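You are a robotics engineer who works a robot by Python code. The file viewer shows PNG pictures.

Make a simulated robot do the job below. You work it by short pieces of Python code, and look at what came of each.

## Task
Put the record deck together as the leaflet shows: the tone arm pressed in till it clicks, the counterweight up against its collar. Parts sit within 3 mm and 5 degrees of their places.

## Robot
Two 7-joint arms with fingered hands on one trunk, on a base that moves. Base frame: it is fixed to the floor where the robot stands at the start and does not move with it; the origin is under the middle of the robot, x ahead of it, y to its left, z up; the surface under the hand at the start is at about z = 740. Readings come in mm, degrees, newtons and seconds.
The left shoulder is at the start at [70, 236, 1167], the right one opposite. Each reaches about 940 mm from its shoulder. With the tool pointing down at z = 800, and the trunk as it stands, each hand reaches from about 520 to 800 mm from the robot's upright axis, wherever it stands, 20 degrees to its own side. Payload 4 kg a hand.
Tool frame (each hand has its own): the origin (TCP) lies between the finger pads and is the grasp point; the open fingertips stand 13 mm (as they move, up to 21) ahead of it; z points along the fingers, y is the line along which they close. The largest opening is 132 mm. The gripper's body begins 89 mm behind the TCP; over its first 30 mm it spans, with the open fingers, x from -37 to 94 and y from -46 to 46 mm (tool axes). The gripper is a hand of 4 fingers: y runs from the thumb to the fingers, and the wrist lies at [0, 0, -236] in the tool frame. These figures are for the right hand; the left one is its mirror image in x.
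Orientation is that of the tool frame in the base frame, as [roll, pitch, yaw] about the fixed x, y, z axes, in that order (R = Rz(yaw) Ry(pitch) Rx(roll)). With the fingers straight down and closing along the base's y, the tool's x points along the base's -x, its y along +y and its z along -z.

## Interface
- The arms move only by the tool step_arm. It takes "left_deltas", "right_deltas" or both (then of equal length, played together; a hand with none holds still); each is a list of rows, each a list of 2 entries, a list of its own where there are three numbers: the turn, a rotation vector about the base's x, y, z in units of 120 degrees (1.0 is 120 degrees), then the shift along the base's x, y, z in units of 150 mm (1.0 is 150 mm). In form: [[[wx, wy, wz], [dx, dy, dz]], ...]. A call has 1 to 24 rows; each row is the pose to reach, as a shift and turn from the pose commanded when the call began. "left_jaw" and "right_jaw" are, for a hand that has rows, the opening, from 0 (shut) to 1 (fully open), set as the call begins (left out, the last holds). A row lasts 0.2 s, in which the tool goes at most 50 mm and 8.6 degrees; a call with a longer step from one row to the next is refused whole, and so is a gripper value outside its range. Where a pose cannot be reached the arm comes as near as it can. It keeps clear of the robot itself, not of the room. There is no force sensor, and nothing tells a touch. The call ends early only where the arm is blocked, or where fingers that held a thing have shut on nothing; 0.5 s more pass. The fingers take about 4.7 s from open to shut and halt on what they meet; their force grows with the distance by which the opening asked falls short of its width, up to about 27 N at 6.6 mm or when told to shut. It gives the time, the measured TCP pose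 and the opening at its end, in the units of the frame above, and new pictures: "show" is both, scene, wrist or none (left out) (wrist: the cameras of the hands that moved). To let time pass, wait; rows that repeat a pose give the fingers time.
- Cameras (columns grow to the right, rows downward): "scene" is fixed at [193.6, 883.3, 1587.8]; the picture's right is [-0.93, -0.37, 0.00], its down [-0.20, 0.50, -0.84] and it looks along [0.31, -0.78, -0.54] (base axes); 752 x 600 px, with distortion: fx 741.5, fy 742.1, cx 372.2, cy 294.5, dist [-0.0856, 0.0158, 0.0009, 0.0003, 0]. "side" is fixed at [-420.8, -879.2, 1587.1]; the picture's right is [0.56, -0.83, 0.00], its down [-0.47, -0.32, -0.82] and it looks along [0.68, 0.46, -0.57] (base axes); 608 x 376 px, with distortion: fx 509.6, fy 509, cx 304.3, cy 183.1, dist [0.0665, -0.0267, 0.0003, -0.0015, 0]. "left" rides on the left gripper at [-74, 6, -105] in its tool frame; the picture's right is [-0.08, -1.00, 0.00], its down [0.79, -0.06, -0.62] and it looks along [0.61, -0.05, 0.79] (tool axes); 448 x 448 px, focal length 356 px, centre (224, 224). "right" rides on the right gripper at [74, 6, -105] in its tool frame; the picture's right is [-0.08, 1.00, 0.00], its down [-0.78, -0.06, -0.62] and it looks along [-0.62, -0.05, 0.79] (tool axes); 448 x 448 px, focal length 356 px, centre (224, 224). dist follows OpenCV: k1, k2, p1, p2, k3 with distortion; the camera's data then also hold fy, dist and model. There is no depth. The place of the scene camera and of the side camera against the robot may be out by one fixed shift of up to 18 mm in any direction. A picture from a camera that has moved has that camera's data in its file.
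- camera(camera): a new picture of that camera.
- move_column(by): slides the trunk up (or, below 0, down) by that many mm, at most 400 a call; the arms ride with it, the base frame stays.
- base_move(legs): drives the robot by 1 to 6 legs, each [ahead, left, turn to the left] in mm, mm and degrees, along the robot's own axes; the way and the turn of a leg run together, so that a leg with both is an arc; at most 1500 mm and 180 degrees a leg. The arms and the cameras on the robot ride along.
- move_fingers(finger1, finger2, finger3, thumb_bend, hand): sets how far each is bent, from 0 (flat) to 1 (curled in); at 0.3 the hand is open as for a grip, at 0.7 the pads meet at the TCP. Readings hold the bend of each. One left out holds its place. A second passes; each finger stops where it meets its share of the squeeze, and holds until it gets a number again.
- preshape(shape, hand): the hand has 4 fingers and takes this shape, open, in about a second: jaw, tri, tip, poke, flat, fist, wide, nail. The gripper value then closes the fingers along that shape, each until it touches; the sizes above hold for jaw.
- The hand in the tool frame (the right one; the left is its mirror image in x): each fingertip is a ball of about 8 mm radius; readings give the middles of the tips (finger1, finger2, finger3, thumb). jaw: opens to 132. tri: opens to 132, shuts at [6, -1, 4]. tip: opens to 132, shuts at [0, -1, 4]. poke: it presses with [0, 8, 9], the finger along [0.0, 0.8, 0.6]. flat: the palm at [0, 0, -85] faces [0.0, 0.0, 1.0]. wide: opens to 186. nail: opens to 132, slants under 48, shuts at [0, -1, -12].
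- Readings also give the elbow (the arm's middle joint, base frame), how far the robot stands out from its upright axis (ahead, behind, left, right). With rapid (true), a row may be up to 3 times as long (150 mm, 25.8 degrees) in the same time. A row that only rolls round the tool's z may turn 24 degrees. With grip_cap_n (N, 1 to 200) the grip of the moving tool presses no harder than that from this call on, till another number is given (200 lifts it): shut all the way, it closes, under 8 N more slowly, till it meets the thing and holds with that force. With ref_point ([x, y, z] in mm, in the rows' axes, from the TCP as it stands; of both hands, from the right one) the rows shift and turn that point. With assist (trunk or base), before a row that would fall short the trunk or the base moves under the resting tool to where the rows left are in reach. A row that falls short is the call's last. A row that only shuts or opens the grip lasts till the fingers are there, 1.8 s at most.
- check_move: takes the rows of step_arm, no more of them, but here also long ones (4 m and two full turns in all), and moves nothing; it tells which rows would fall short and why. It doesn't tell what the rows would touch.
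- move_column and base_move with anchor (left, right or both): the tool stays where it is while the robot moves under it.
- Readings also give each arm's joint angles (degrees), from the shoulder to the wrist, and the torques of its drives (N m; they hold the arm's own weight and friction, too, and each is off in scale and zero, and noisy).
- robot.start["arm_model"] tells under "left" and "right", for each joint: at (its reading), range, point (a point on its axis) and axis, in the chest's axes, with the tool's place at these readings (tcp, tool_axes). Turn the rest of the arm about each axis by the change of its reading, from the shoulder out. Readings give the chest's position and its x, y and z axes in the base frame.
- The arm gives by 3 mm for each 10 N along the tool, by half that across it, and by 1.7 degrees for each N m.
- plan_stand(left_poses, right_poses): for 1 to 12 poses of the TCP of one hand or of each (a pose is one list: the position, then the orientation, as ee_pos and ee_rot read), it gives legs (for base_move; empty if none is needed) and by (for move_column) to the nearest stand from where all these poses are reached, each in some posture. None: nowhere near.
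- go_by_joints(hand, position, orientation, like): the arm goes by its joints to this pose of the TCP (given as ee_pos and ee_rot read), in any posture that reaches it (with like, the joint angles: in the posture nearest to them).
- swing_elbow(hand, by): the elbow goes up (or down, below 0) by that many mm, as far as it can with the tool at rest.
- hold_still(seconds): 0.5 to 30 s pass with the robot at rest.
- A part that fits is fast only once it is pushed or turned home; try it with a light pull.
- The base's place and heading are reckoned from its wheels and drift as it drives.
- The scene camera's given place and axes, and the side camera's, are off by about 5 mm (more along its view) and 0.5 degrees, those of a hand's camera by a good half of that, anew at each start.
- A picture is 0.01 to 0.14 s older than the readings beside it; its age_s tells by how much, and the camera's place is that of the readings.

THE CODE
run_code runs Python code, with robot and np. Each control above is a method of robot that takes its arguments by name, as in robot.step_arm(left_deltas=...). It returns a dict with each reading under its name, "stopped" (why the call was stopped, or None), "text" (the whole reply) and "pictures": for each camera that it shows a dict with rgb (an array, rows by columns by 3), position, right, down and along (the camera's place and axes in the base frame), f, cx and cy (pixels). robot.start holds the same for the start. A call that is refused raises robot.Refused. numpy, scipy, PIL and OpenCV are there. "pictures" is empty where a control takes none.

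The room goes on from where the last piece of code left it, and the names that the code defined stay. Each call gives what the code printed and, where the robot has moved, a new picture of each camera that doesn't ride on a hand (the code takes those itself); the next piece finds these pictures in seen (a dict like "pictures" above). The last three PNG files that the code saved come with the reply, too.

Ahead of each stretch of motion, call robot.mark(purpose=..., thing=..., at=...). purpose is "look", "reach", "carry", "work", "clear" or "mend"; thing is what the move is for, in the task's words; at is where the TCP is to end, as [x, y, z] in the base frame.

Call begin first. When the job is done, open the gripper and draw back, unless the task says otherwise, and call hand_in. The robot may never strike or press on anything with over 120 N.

Request:
begin()

```text
The code runs in /workdir/runs/start0.
clock: 0.0
left_ee_pos: [481.6, -58.8, 1072.6]
left_ee_rot: [180.0, -0.1, 180.0]
left_grip_width: 131.9
left_shape: jaw
left_bend: [0.3, 0.3, 0.3, 0.3]
left_fingertips: [[-23.2, 73.9, 5.7], [-0.4, 74.1, 5.9], [22.3, 74.5, 5.0], [-0.6, -76.5, 3.9]]
left_joint angles: [135.9, -0.9, -111.6, 87.5, -69.8, 46.7, -92.0]
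left_joint torques: [16.46, 6.42, 5.45, -5.72, 0.04, -0.04, 0.02]
left_elbow: [319.9, 198.5, 1408.6]
right_ee_pos: [434.4, -535.5, 1025.3]
right_ee_rot: [179.8, -0.1, -180.0]
right_grip_width: 131.8
right_shape: jaw
right_bend: [0.3, 0.3, 0.3, 0.3]
right_fingertips: [[23.0, 74.6, 4.8], [0.0, 73.5, 5.8], [-23.3, 74.3, 5.2], [-0.5, -75.4, 3.6]]
right_joint angles: [-10.5, 125.9, 5.8, 98.4, -77.1, 33.7, 17.6]
right_joint torques: [10.72, 13.57, 6.88, -4.55, 0.07, -0.18, 0.03]
right_elbow: [138.2, -516.3, 1366.3]
trunk travel left (down, up): [-646.0, 294.0]
robot x, y, heading: [1.5, 0.1, -0.0]
stands out: [582.0, 288.0, 298.0, 621.0]
chest position: [3.7, -1.8, 1166.6]
chest axes: [[1.0, 0.0, -0.003], [0.0, 1.0, 0.0021], [0.003, -0.0021, 1.0]]
at 0 s; pictures: scene, side
```

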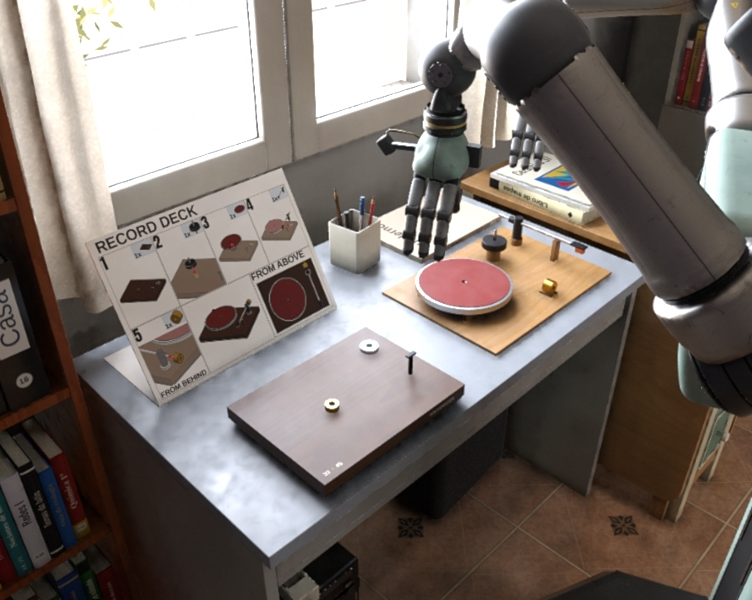

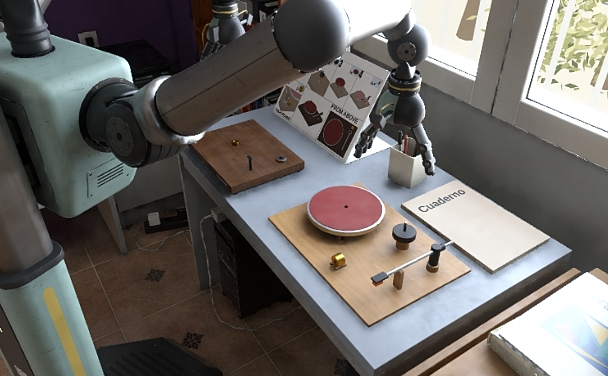

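```python
import cv2, numpy as np
from PIL import Image
print(robot.start.keys())
P0=robot.start['pictures']
for k,v in P0.items():
    print(k,{a:(b if a!='rgb' else b.shape) for a,b in v.items()})
def crop(pic,box,s,name):
    im=pic['rgb'] if isinstance(pic,dict) else pic
    x0,y0,x1,y1=box
    c=cv2.resize(np.ascontiguousarray(im[y0:y1,x0:x1]),None,fx=s,fy=s,interpolation=cv2.INTER_CUBIC)
    Image.fromarray(c.astype(np.uint8)).save(name)
crop(P0['scene'],(80,160,350,410),4,'a.png')
crop(P0['scene'],(375,190,625,360),4,'b.png')
crop(P0['side'],(260,170,480,330),5,'c.png')
print(robot.start['arm_model'])
```

```text
dict_keys(['stopped', 'text', 'clock', 'left_ee_pos', 'left_ee_rot', 'left_grip_width', 'left_shape', 'left_bend', 'left_fingertips', 'left_joint angles', 'left_joint torques', 'left_elbow', 'right_ee_pos', 'right_ee_rot', 'right_grip_width', 'right_shape', 'right_bend', 'right_fingertips', 'right_joint angles', 'right_joint torques', 'right_elbow', 'trunk travel left (down, up)', 'robot x, y, heading', 'stands out', 'chest position', 'chest axes', 'pictures', 'arm_model'])
scene {'position': array([ 193.6,  883.3, 1587.8]), 'right': array([-0.9273, -0.3743,  0.    ]), 'down': array([-0.2024,  0.5013, -0.8413]), 'along': array([ 0.3149, -0.7801, -0.5406]), 'f': 741.5, 'cx': 372.2, 'cy': 294.5, 'fy': 742.1, 'dist': array([-0.0856,  0.0158,  0.0009,  0.0003,  0.    ]), 'model': 'radial', 'age_s': 0.055, 'rgb': (600, 752, 3)}
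right {'position': array([ 359.7, -528.5, 1132.1]), 'right': array([0.0769, 0.997 , 0.002 ]), 'down': array([ 0.7867, -0.0619,  0.6142]), 'along': array([ 0.6125, -0.0456, -0.7892]), 'f': 356.5, 'cx': 224.0, 'cy': 224.0, 'age_s': 0.042, 'rgb': (448, 448, 3)}
left {'position': array([ 556.3,  -54.1, 1177.3]), 'right': array([ 0.0785, -0.9969, -0.0011]), 'down': array([-0.7841, -0.0624,  0.6175]), 'along': array([-0.6157, -0.0476, -0.7866]), 'f': 356.5, 'cx': 224.0, 'cy': 224.0, 'age_s': 0.035, 'rgb': (448, 448, 3)}
side {'position': array([-420.8, -879.2, 1587.1]), 'right': array([ 0.5587, -0.8294,  0.    ]), 'down': array([-0.4743, -0.3195, -0.8204]), 'along': array([ 0.6804,  0.4584, -0.5718]), 'f': 509.6, 'cx': 304.3, 'cy': 183.1, 'fy': 509.0, 'dist': array([ 0.0665, -0.0267,  0.0003, -0.0015,  0.    ]), 'model': 'radial', 'age_s': 0.04, 'rgb': (376, 608, 3)}
{'left': {'at': [135.91, -0.9, -111.63, 87.53, -69.76, 46.69, -91.98], 'range': [[-66.0, 170.0], [-23.0, 147.0], [-147.0, 147.0], [2.0, 144.0], [-84.0, 84.0], [-115.0, 115.0], [-172.0, 172.0]], 'point': [[66.5, 164.7, 0.1], [66.5, 237.9, 0.0], [138.8, 236.4, 75.0], [315.5, 203.8, 241.9], [416.7, -55.9, 199.5], [474.1, -54.1, 146.0], [474.3, -54.3, 91.0]], 'axis': [[0.0, -1.0, 0.0021], [-0.7203, 0.0014, 0.6936], [-0.6936, 0.0142, -0.7203], [0.6736, 0.3673, -0.6414], [-0.6819, -0.0258, -0.731], [-0.0344, 0.9994, -0.0032], [-0.0049, 0.0031, 1.0]], 'slides': [False, False, False, False, False, False, False], 'tcp': [475.2, -54.8, -90.4], 'tool_axes': [[-1.0, 0.0001, -0.0049], [0.0001, 1.0, -0.0031], [0.0049, -0.0031, -1.0]]}, 'right': {'at': [-10.54, 125.92, 5.8, 98.36, -77.09, 33.67, 17.58], 'range': [[-66.0, 170.0], [-23.0, 147.0], [-147.0, 147.0], [2.0, 144.0], [-84.0, 84.0], [-115.0, 115.0], [-172.0, 172.0]], 'point':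 [[66.5, -159.8, 0.8], [66.5, -233.1, 1.0], [77.5, -317.4, 61.3], [134.4, -512.1, 198.9], [413.3, -487.7, 165.5], [426.7, -529.4, 100.4], [427.0, -529.6, 45.4]], 'axis': [[0.0, -1.0, 0.0021], [-0.9837, 0.0004, 0.18], [0.1056, -0.8087, 0.5787], [0.0457, 0.5853, 0.8095], [0.2488, -0.7915, 0.5582], [0.9532, 0.3023, 0.0037], [0.0049, -0.0032, -1.0]], 'slides': [False, False, False, False, False, False, False], 'tcp': [427.9, -530.1, -136.0], 'tool_axes': [[-1.0, -0.0002, -0.0049], [-0.0001, 1.0, -0.0032], [0.0049, -0.0032, -1.0]]}}
at 0 s; pictures: a.png, b.png, c.png
```

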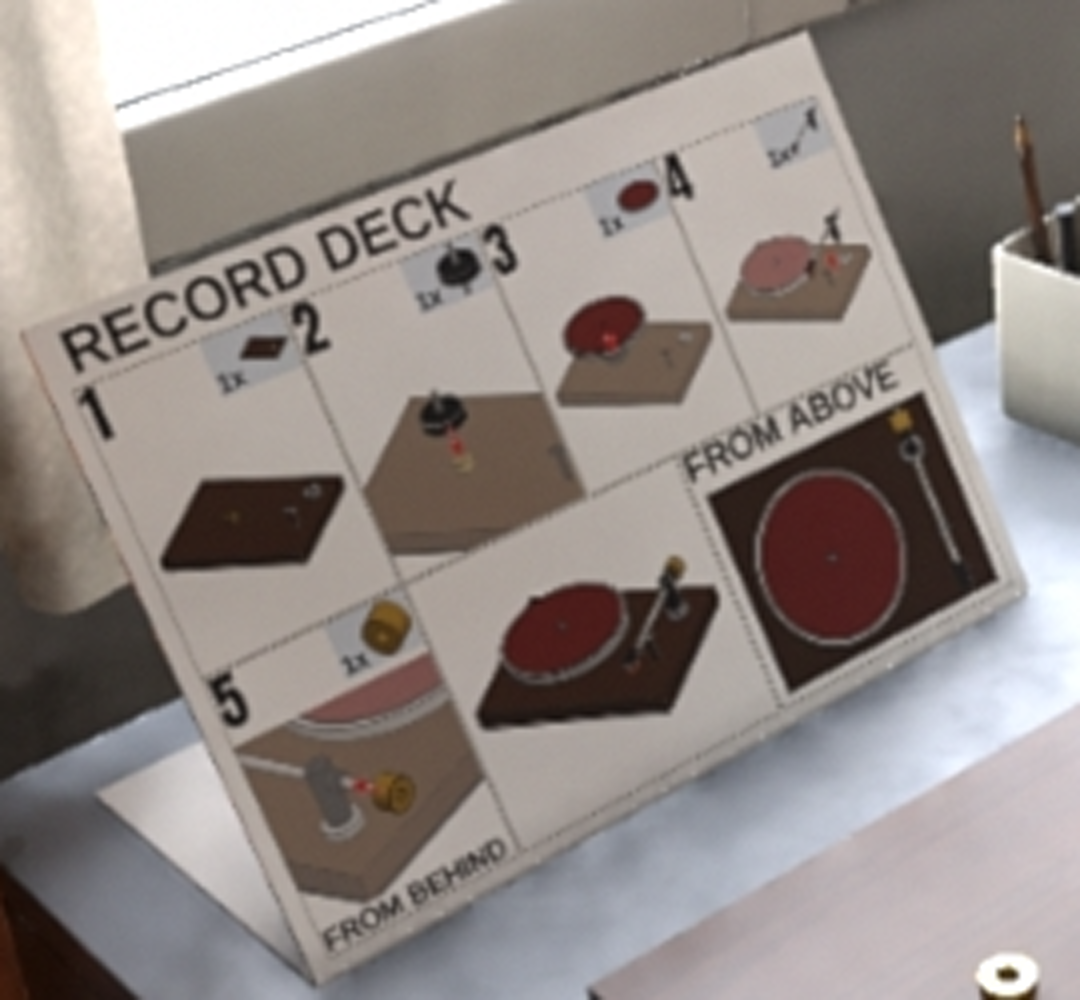

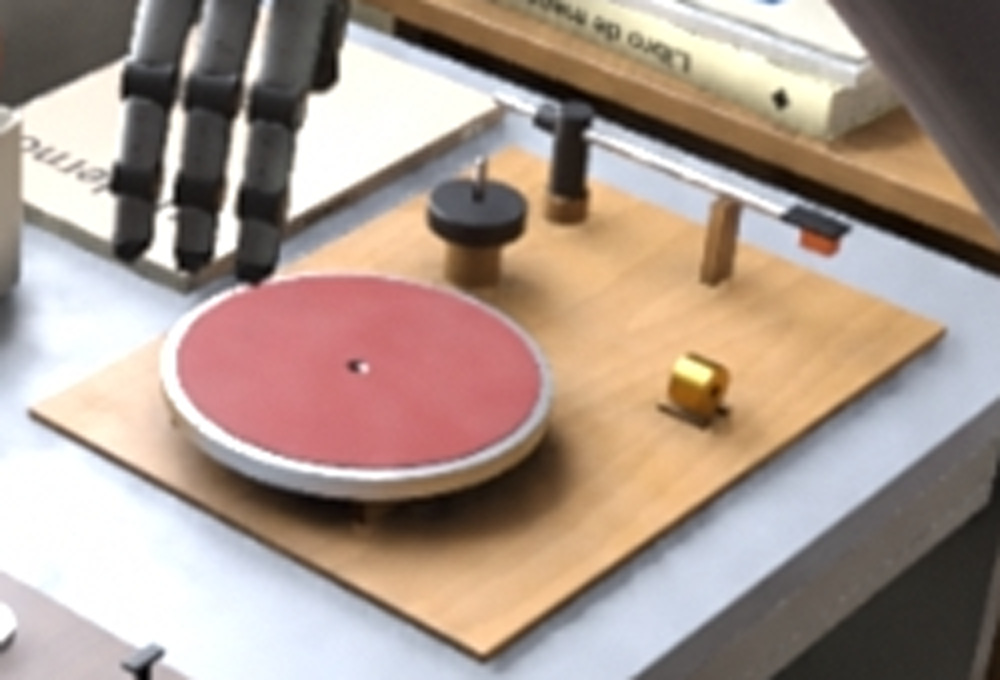

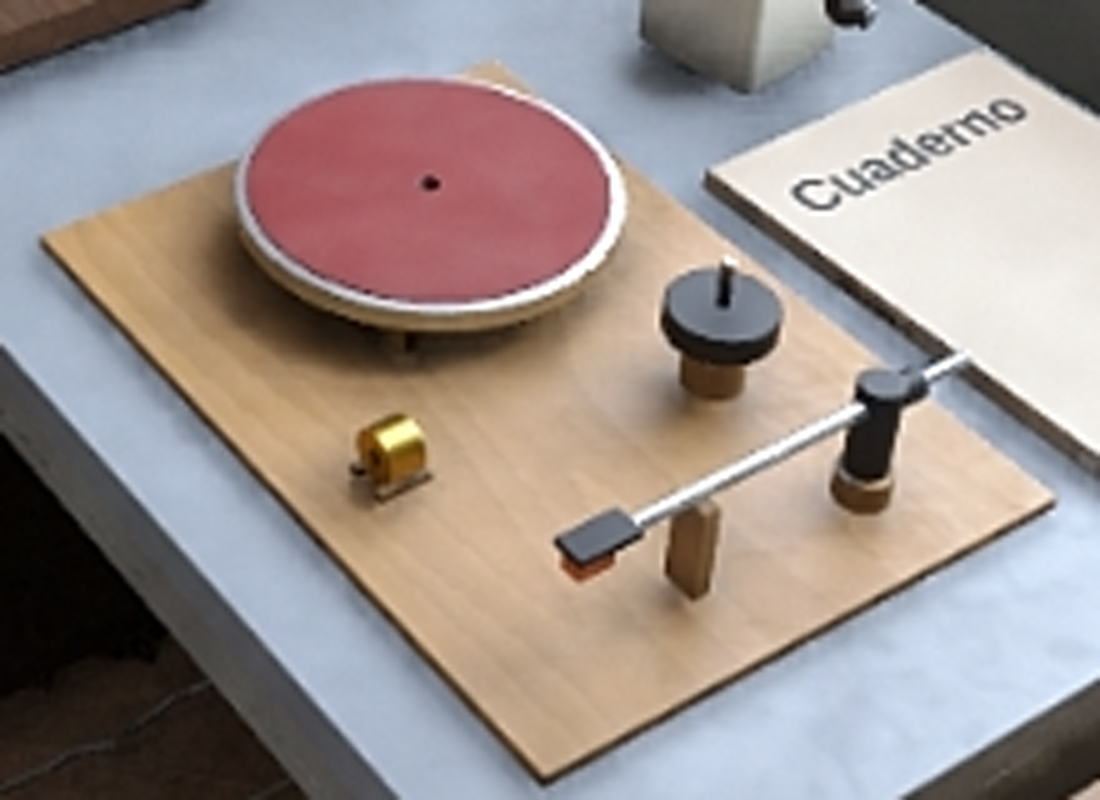

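```python
crop(P0['left'],(0,0,448,448),2,'a.png')
crop(P0['right'],(0,0,448,448),2,'b.png')
crop(P0['scene'],(215,315,485,505),4,'c.png')
```

```text
at 0 s; pictures: a.png, b.png, c.png
```

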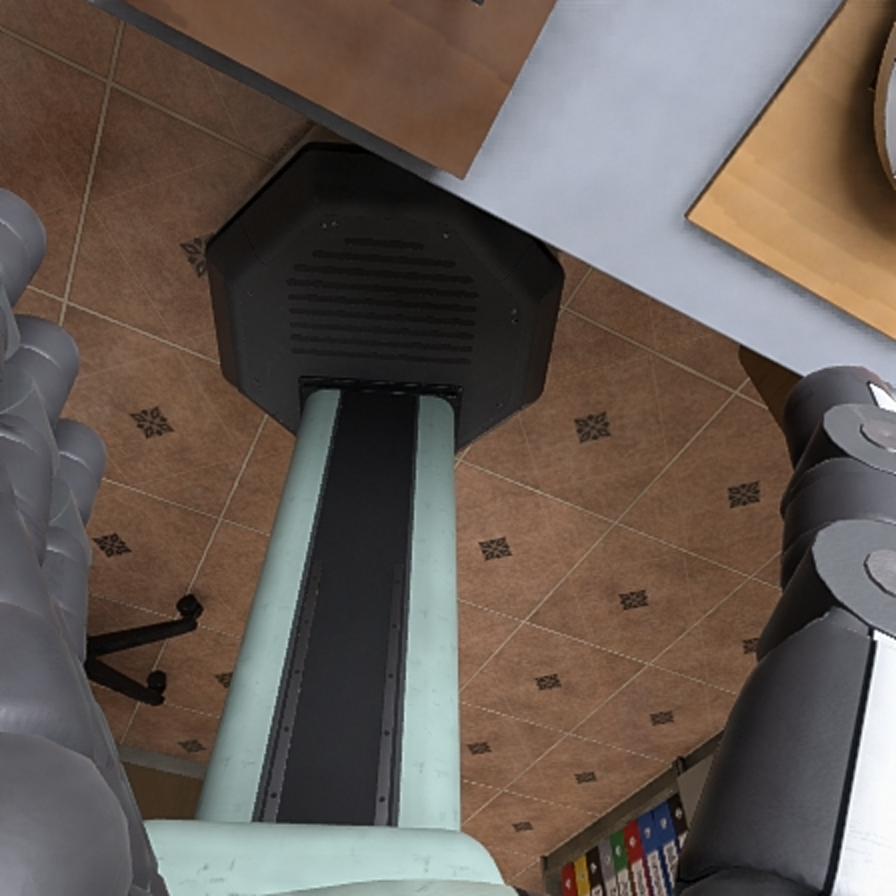

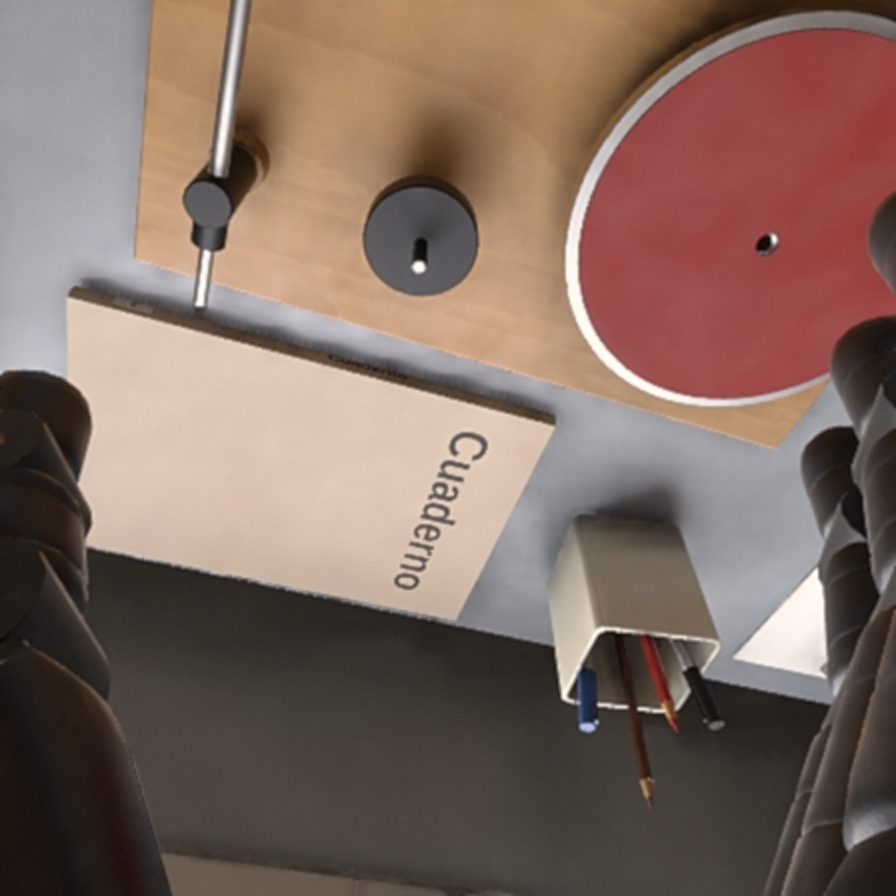

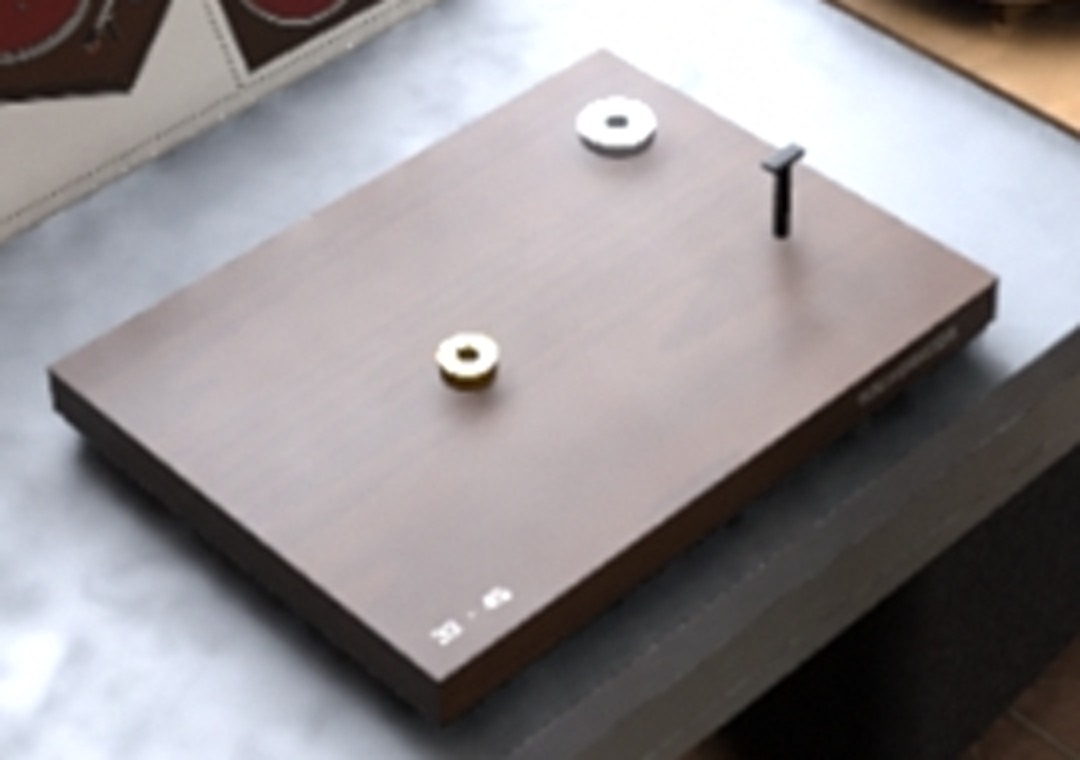

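```python
from scipy.spatial.transform import Rotation as Rot
from scipy.optimize import least_squares
np.set_printoptions(precision=1,suppress=True,linewidth=150)
def KD(p):
    K=np.array([[p['f'],0,p['cx']],[0,p.get('fy',p['f']),p['cy']],[0,0,1.]])
    return K,np.array(p.get('dist',np.zeros(5)),float)
def RC(p): return np.array([p['right'],p['down'],p['along']],float)
def ray(p,uv):
    K,D=KD(p)
    n=cv2.undistortPoints(np.array([[uv]],float),K,D)[0,0]
    d=RC(p).T@np.array([n[0],n[1],1.]); return np.array(p['position'],float),d/np.linalg.norm(d)
def proj(p,X):
    K,D=KD(p); X=np.atleast_2d(np.array(X,float))
    Xc=(X-p['position'])@RC(p).T
    return cv2.projectPoints(Xc,np.zeros(3),np.zeros(3),K,D)[0][:,0]
def onz(p,uv,z):
    o,d=ray(p,uv); return o+d*(z-o[2])/d[2]
def tri(obs):
    A=np.zeros((3,3));b=np.zeros(3)
    for p,uv in obs:
        o,d=ray(p,uv);M=np.eye(3)-np.outer(d,d);A+=M;b+=M@o
    X=np.linalg.solve(A,b)
    return X,[np.round(proj(p,X)[0]-uv,1) for p,uv in obs]
def uc(box,s,uv): return (box[0]+(uv[0]+.5)/s-.5, box[1]+(uv[1]+.5)/s-.5)
S=P0['scene'];D_=P0['side'];R0=P0['right'];L0=P0['left']
sb=lambda uv:(S,uc((375,190),4,uv)); db=lambda uv:(D_,uc((260,170),5,uv)); rb=lambda uv:(R0,uc((0,0),2,uv)); lb=lambda uv:(L0,uc((0,0),2,uv)); sc=lambda uv:(S,uc((215,315),4,uv))
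pts={'platter hole':[sb((357,366)),db((430,183)),rb((767,243))],
'spindle top':[sb((481,160)),db((729,262)),rb((419,266))],
'arm top':[sb((573,108)),db((879,383)),rb((208,201))],
'stub end':[sb((494,96)),db((968,357)),rb((200,307))],
'tray c1':[sb((29,410)),db((497,61)),rb((777,447))],
'tray c2':[sb((483,655)),db((41,238)),lb((686,216))],
'tray c3':[sb((945,329)),db((543,778))],
'tray c4':[db((1054,500)),rb((135,258))],
'cw':[sb((698,385)),db((392,450))],
'head':[sb((817,220)),db((598,533))],
}
for k,o in pts.items():
    print(k,*tri(o), '| fixed only', tri(o[:2])[0])
crop(D_,(170,100,330,210),6,'a.png')
# leaflet rectify
src=np.float32([uc((80,160),4,u) for u in [(22,330),(808,32),(1028,592),(318,984)]])
ims=[robot.camera(camera='scene')['pictures']['scene']['rgb'].astype(np.float32) for i in range(6)]
avg=np.mean(ims,0)
H=cv2.getPerspectiveTransform(src,np.float32([[0,0],[1300,0],[1300,1000],[0,1000]]))
Image.fromarray(np.clip(cv2.warpPerspective(avg,H,(1300,1000),flags=cv2.INTER_LANCZOS4)*1.3,0,255).astype(np.uint8)).save('b.png')
```

```text
platter hole [ 504.4 -383.6  790.5] [array([-0.9,  0.1]), array([-0.2, -1.2]), array([-2.2, -3.7])] | fixed only [ 502.6 -385.6  789.3]
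spindle top [ 486.  -553.9  829. ] [array([-1.2,  0.5]), array([-0.3, -1.5]), array([-3.5, -4.4])] | fixed only [ 483.4 -556.5  828.6]
arm top [ 452.9 -642.6  823.4] [array([-0.8,  1.5]), array([-0.1, -1.8]), array([-4.7, -3.5])] | fixed only [ 450.3 -645.2  824. ]
stub end [ 505.2 -665.3  812. ] [array([-1.4,  0.9]), array([-0.3, -1.8]), array([-4.7, -4.7])] | fixed only [ 501.7 -668.1  812.2]
tray c1 [ 664.7 -334.9  755.3] [array([-0.5, -0.3]), array([-0.7, -0.9]), array([-2.5, -1.9])] | fixed only [ 664.5 -337.3  753.2]
tray c2 [ 399.3 -215.3  746.7] [array([-4.7,  3.1]), array([ 1.4, -0.6]), array([1. , 9.5])] | fixed only [ 390.9 -218.4  753. ]
tray c3 [ 225.2 -601.8  753.7] [array([0.3, 0.4]), array([ 0.3, -0.4])] | fixed only [ 225.2 -601.8  753.7]
tray c4 [ 509.  -718.1  743.1] [array([ 0.4, -0.3]), array([ 0.6, -0.8])] | fixed only [ 509.  -718.1  743.1]
cw [ 338.7 -461.9  771.8] [array([0.3, 0.4]), array([ 0.3, -0.4])] | fixed only [ 338.7 -461.9  771.8]
head [ 302.1 -581.6  816.5] [array([0.2, 0.3]), array([ 0.2, -0.3])] | fixed only [ 302.1 -581.6  816.5]
at 0 s; pictures: a.png, b.png
```

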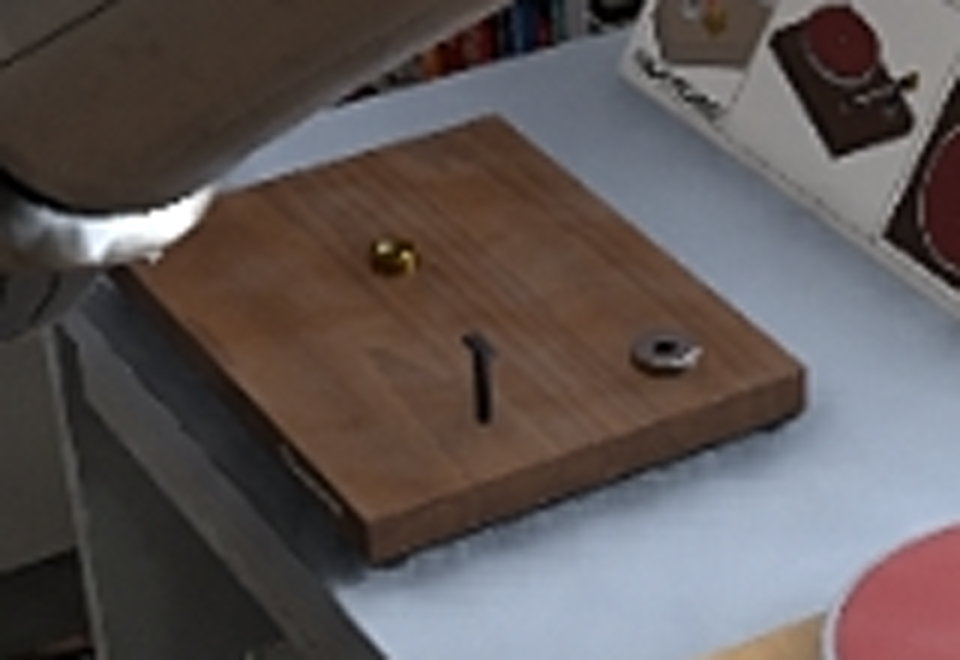

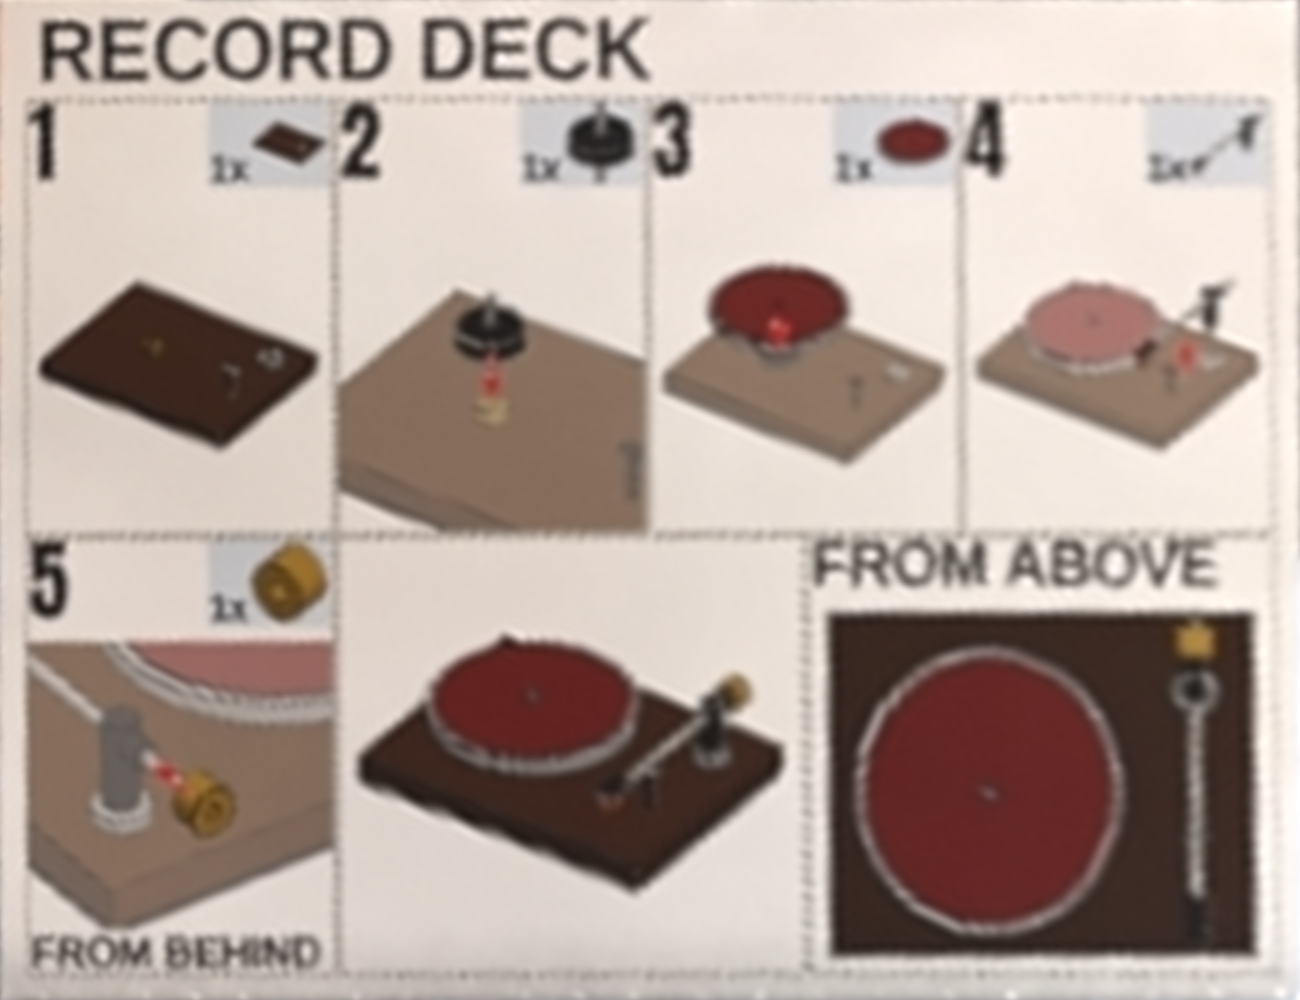

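```python
da=lambda uv:(D_,uc((170,100),6,uv))
pts2={'bearing':[sc((468,354)),da((394,251))],
'socket':[sc((616,121)),da((665,347))],
'rest top':[sc((783,157)),da((479,343))],
'rest foot':[sc((781,236)),da((484,420))],
'pl BR':[sc((603,48)),da((805,366))],
'pl FR':[sc((998,279)),da((371,523)),lb((465,177))],
'pl BL':[sc((50,370)),da((497,115))],
}
for k,o in pts2.items():
    print(k,*tri(o), '| fixed only', tri(o[:2])[0])
print('pl FL',onz(*sc((442,682)),780))
# sizes from right cam
def dz(a,b,z): 
    A=onz(*a,z);B=onz(*b,z);return A,B,np.linalg.norm(A-B)
print('hub',dz(rb((363,238)),rb((478,240)),800))
c=onz(*rb((767,243)),785)
for u in [(566,255),(700,405),(810,10),(640,100)]: print(np.linalg.norm(onz(*rb(u),785)-c))
print('post',dz(rb((184,200)),rb((232,203)),820))
print('stub',dz(rb((197,280)),rb((210,281)),812))
print('collar',dz(rb((193,238)),rb((225,241)),812))
print('tube',dz(rb((221,80)),rb((241,82)),812))
print('spindle',dz(rb((411,266)),rb((427,266)),825))
print('hole',dz(rb((755,243)),rb((779,243)),785))
def avgpic(cam,n=6):
    ps=[robot.camera(camera=cam)['pictures'][cam] for i in range(n)]
    p=dict(ps[0]); p['rgb']=np.clip(np.mean([q['rgb'].astype(np.float32) for q in ps],0)+.5,0,255).astype(np.uint8); return p
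Sa=avgpic('scene');Da=avgpic('side');Ra=avgpic('right')
crop(Sa,(470,205,600,305),8,'a.png')
crop(Da,(320,210,470,300),8,'b.png')
crop(Sa,(405,245,525,335),9,'c.png')
```

```text
bearing [595.4  61.7 791.6] [array([0.4, 0.6]), array([ 0.2, -0.3])] | fixed only [595.4  61.7 791.6]
socket [ 599.7 -107.8  790.6] [array([0.4, 0.7]), array([ 0.3, -0.4])] | fixed only [ 599.7 -107.8  790.6]
rest top [507.5 -67.7 825.8] [array([0.2, 0.3]), array([ 0.1, -0.2])] | fixed only [507.5 -67.7 825.8]
rest foot [507.  -67.9 783. ] [array([0.3, 0.4]), array([ 0.2, -0.3])] | fixed only [507.  -67.9 783. ]
pl BR [ 631.7 -168.5  783.4] [array([0.1, 0.2]), array([ 0.1, -0.2])] | fixed only [ 631.7 -168.5  783.4]
pl FR [421.2 -74.8 776. ] [array([-5.1,  2.3]), array([ 1.4, -0.4]), array([ 1.1, 10.4])] | fixed only [413.1 -77.5 781.1]
pl BL [755.6 124.  781.4] [array([0.1, 0.1]), array([ 0. , -0.1])] | fixed only [755.6 124.  781.4]
pl FL [536.7 215.3 780. ]
hub (array([ 486.6, -578.7,  800. ]), array([ 491.9, -523.8,  800. ]), np.float64(55.21500410623021))
100.94793998674875
99.58371795592404
101.16122858062347
100.05910663152594
post (array([ 456. , -650.9,  820. ]), array([ 458.9, -630.4,  820. ]), np.float64(20.712294138459356))
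stub (array([ 496.4, -659.5,  812. ]), array([ 497.4, -653.4,  812. ]), np.float64(6.153436867532518))
collar (array([ 475.9, -655.3,  812. ]), array([ 478.5, -640.9,  812. ]), np.float64(14.577687191305978))
tube (array([ 412.1, -624.4,  812. ]), array([ 413.5, -616.5,  812. ]), np.float64(8.007416049840234))
spindle (array([ 491.8, -555.2,  825. ]), array([ 492.3, -547.9,  825. ]), np.float64(7.28013881947365))
hole (array([ 510.3, -384.4,  785. ]), array([ 511.2, -372.3,  785. ]), np.float64(12.113987939663154))
at 0 s; pictures: a.png, b.png, c.png
```

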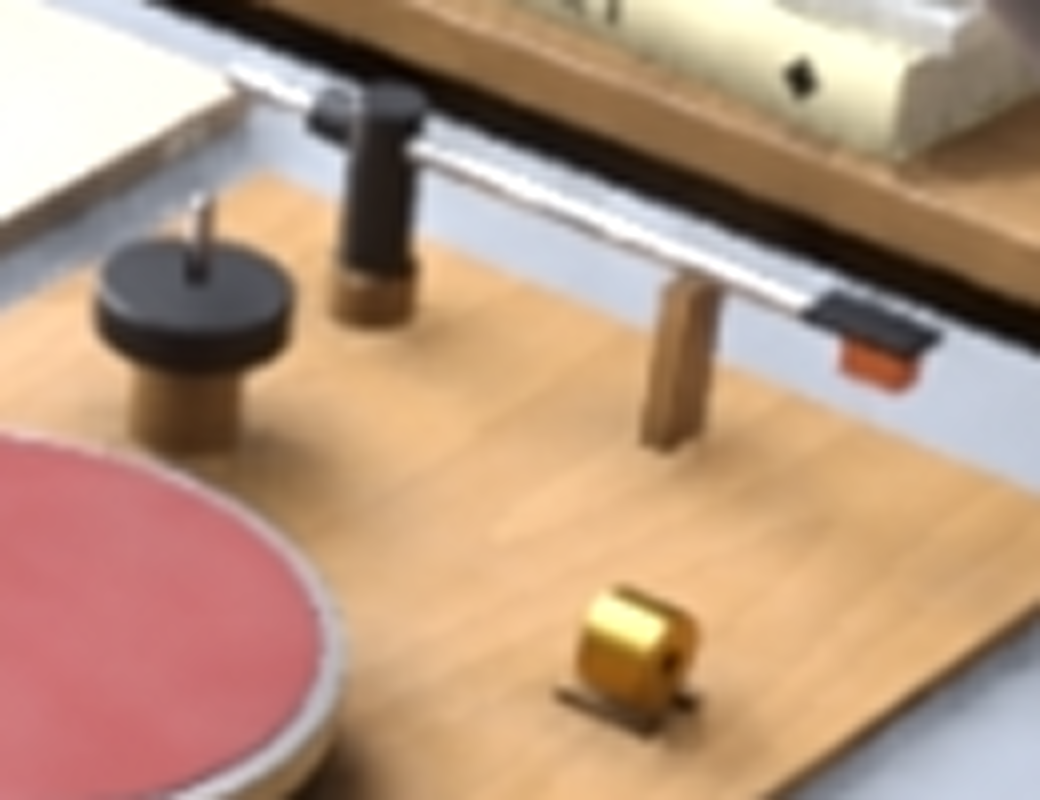

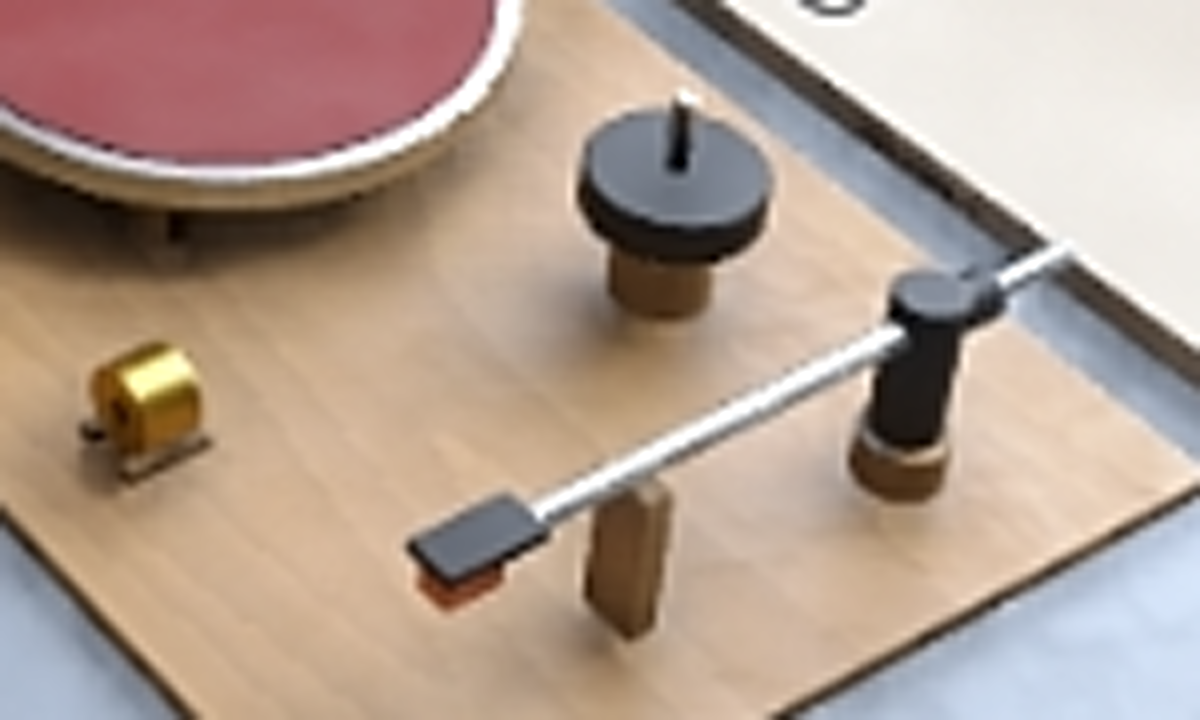

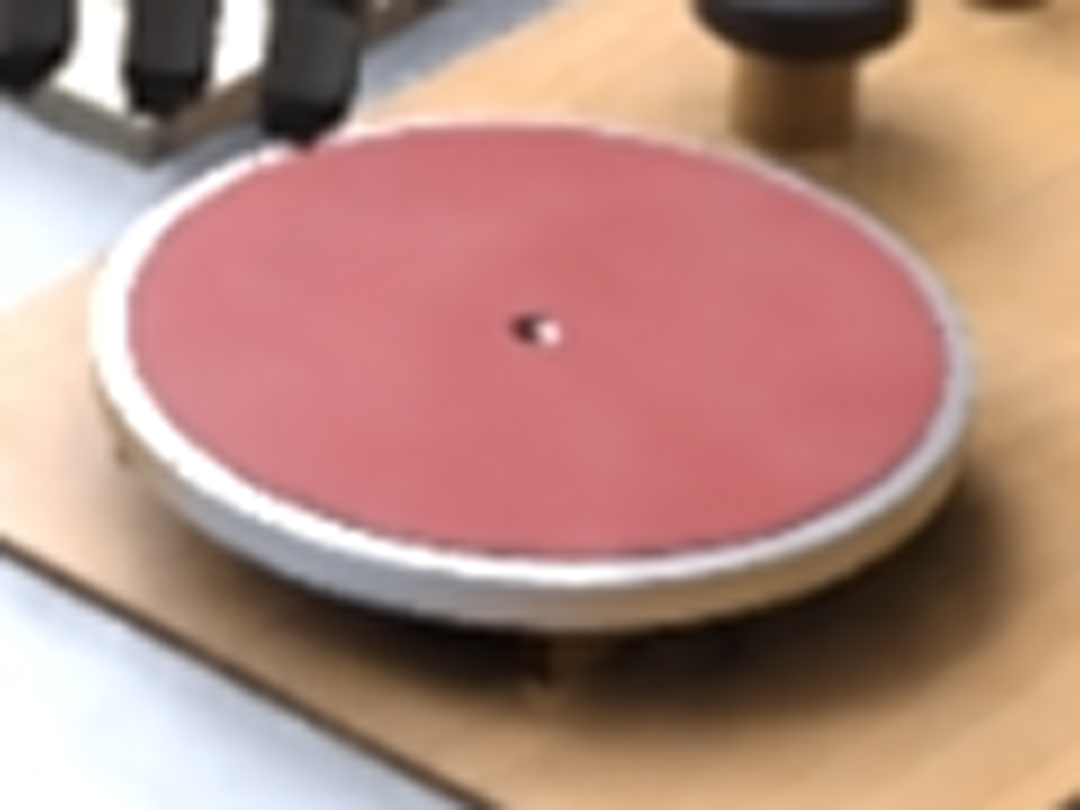

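```python
def Rm(rpy): return Rot.from_euler('xyz',rpy,degrees=True).as_matrix()
def tips(st,h):
    return np.array(st[h+'_ee_pos'])+np.array(st[h+'_fingertips'])@Rm(st[h+'_ee_rot']).T
def cropm(pic,box,s,name,X=None,gain=1.0,gamma=1.0,lines=None):
    x0,y0,x1,y1=box
    im=np.clip(255*(pic['rgb'][y0:y1,x0:x1].astype(np.float32)/255*gain)**gamma,0,255)
    c=np.clip(cv2.resize(im,None,fx=s,fy=s,interpolation=cv2.INTER_CUBIC),0,255).astype(np.uint8)
    f=lambda u:((u-np.array([x0,y0])+.5)*s-.5)
    if X is not None:
        for u in f(proj(pic,X)): cv2.drawMarker(c,(int(round(u[0])),int(round(u[1]))),(0,255,0),cv2.MARKER_CROSS,10,1)
    if lines is not None:
        for l in lines: cv2.polylines(c,[np.round(f(proj(pic,l))*16).astype(np.int32)],False,(0,255,255),1,cv2.LINE_AA,4)
    if name: Image.fromarray(c).save(name)
    return c
st=robot.start
T=np.vstack([tips(st,'left'),tips(st,'right')])
cropm(Sa,(370,90,560,280),5,'a.png',T,gamma=.7)
cropm(Da,(335,40,465,190),7,'b.png',T,gamma=.7)
cropm(Ra,(0,0,448,448),2,'c.png',tips(st,'right'),gamma=.6)
print(tri([(S,(159.5,406)),]*1+[(D_,(273.3,112.3))]), tri([(S,(337,308)),(D_,(345,163))]),tri([(S,(282,168)),(D_,(390,70))]))
print('cup',tri([(S,(362,197)),rb((590,725))]))
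```

```text
(array([886.9, 135.3, 748. ]), [array([0.3, 0.6]), array([ 0.1, -0.3])]) (array([ 729.9, -252.2,  751. ]), [array([-0.4, -0.6]), array([-0.3,  0.3])]) (array([ 866.1, -307.4, 1013.8]), [array([-0.4, -0.8]), array([-0.3,  0.5])])
cup (array([ 764.8, -473. ,  893.8]), [array([0.1, 0.3]), array([-0. ,  0.6])])
at 0 s; pictures: a.png, b.png, c.png
```

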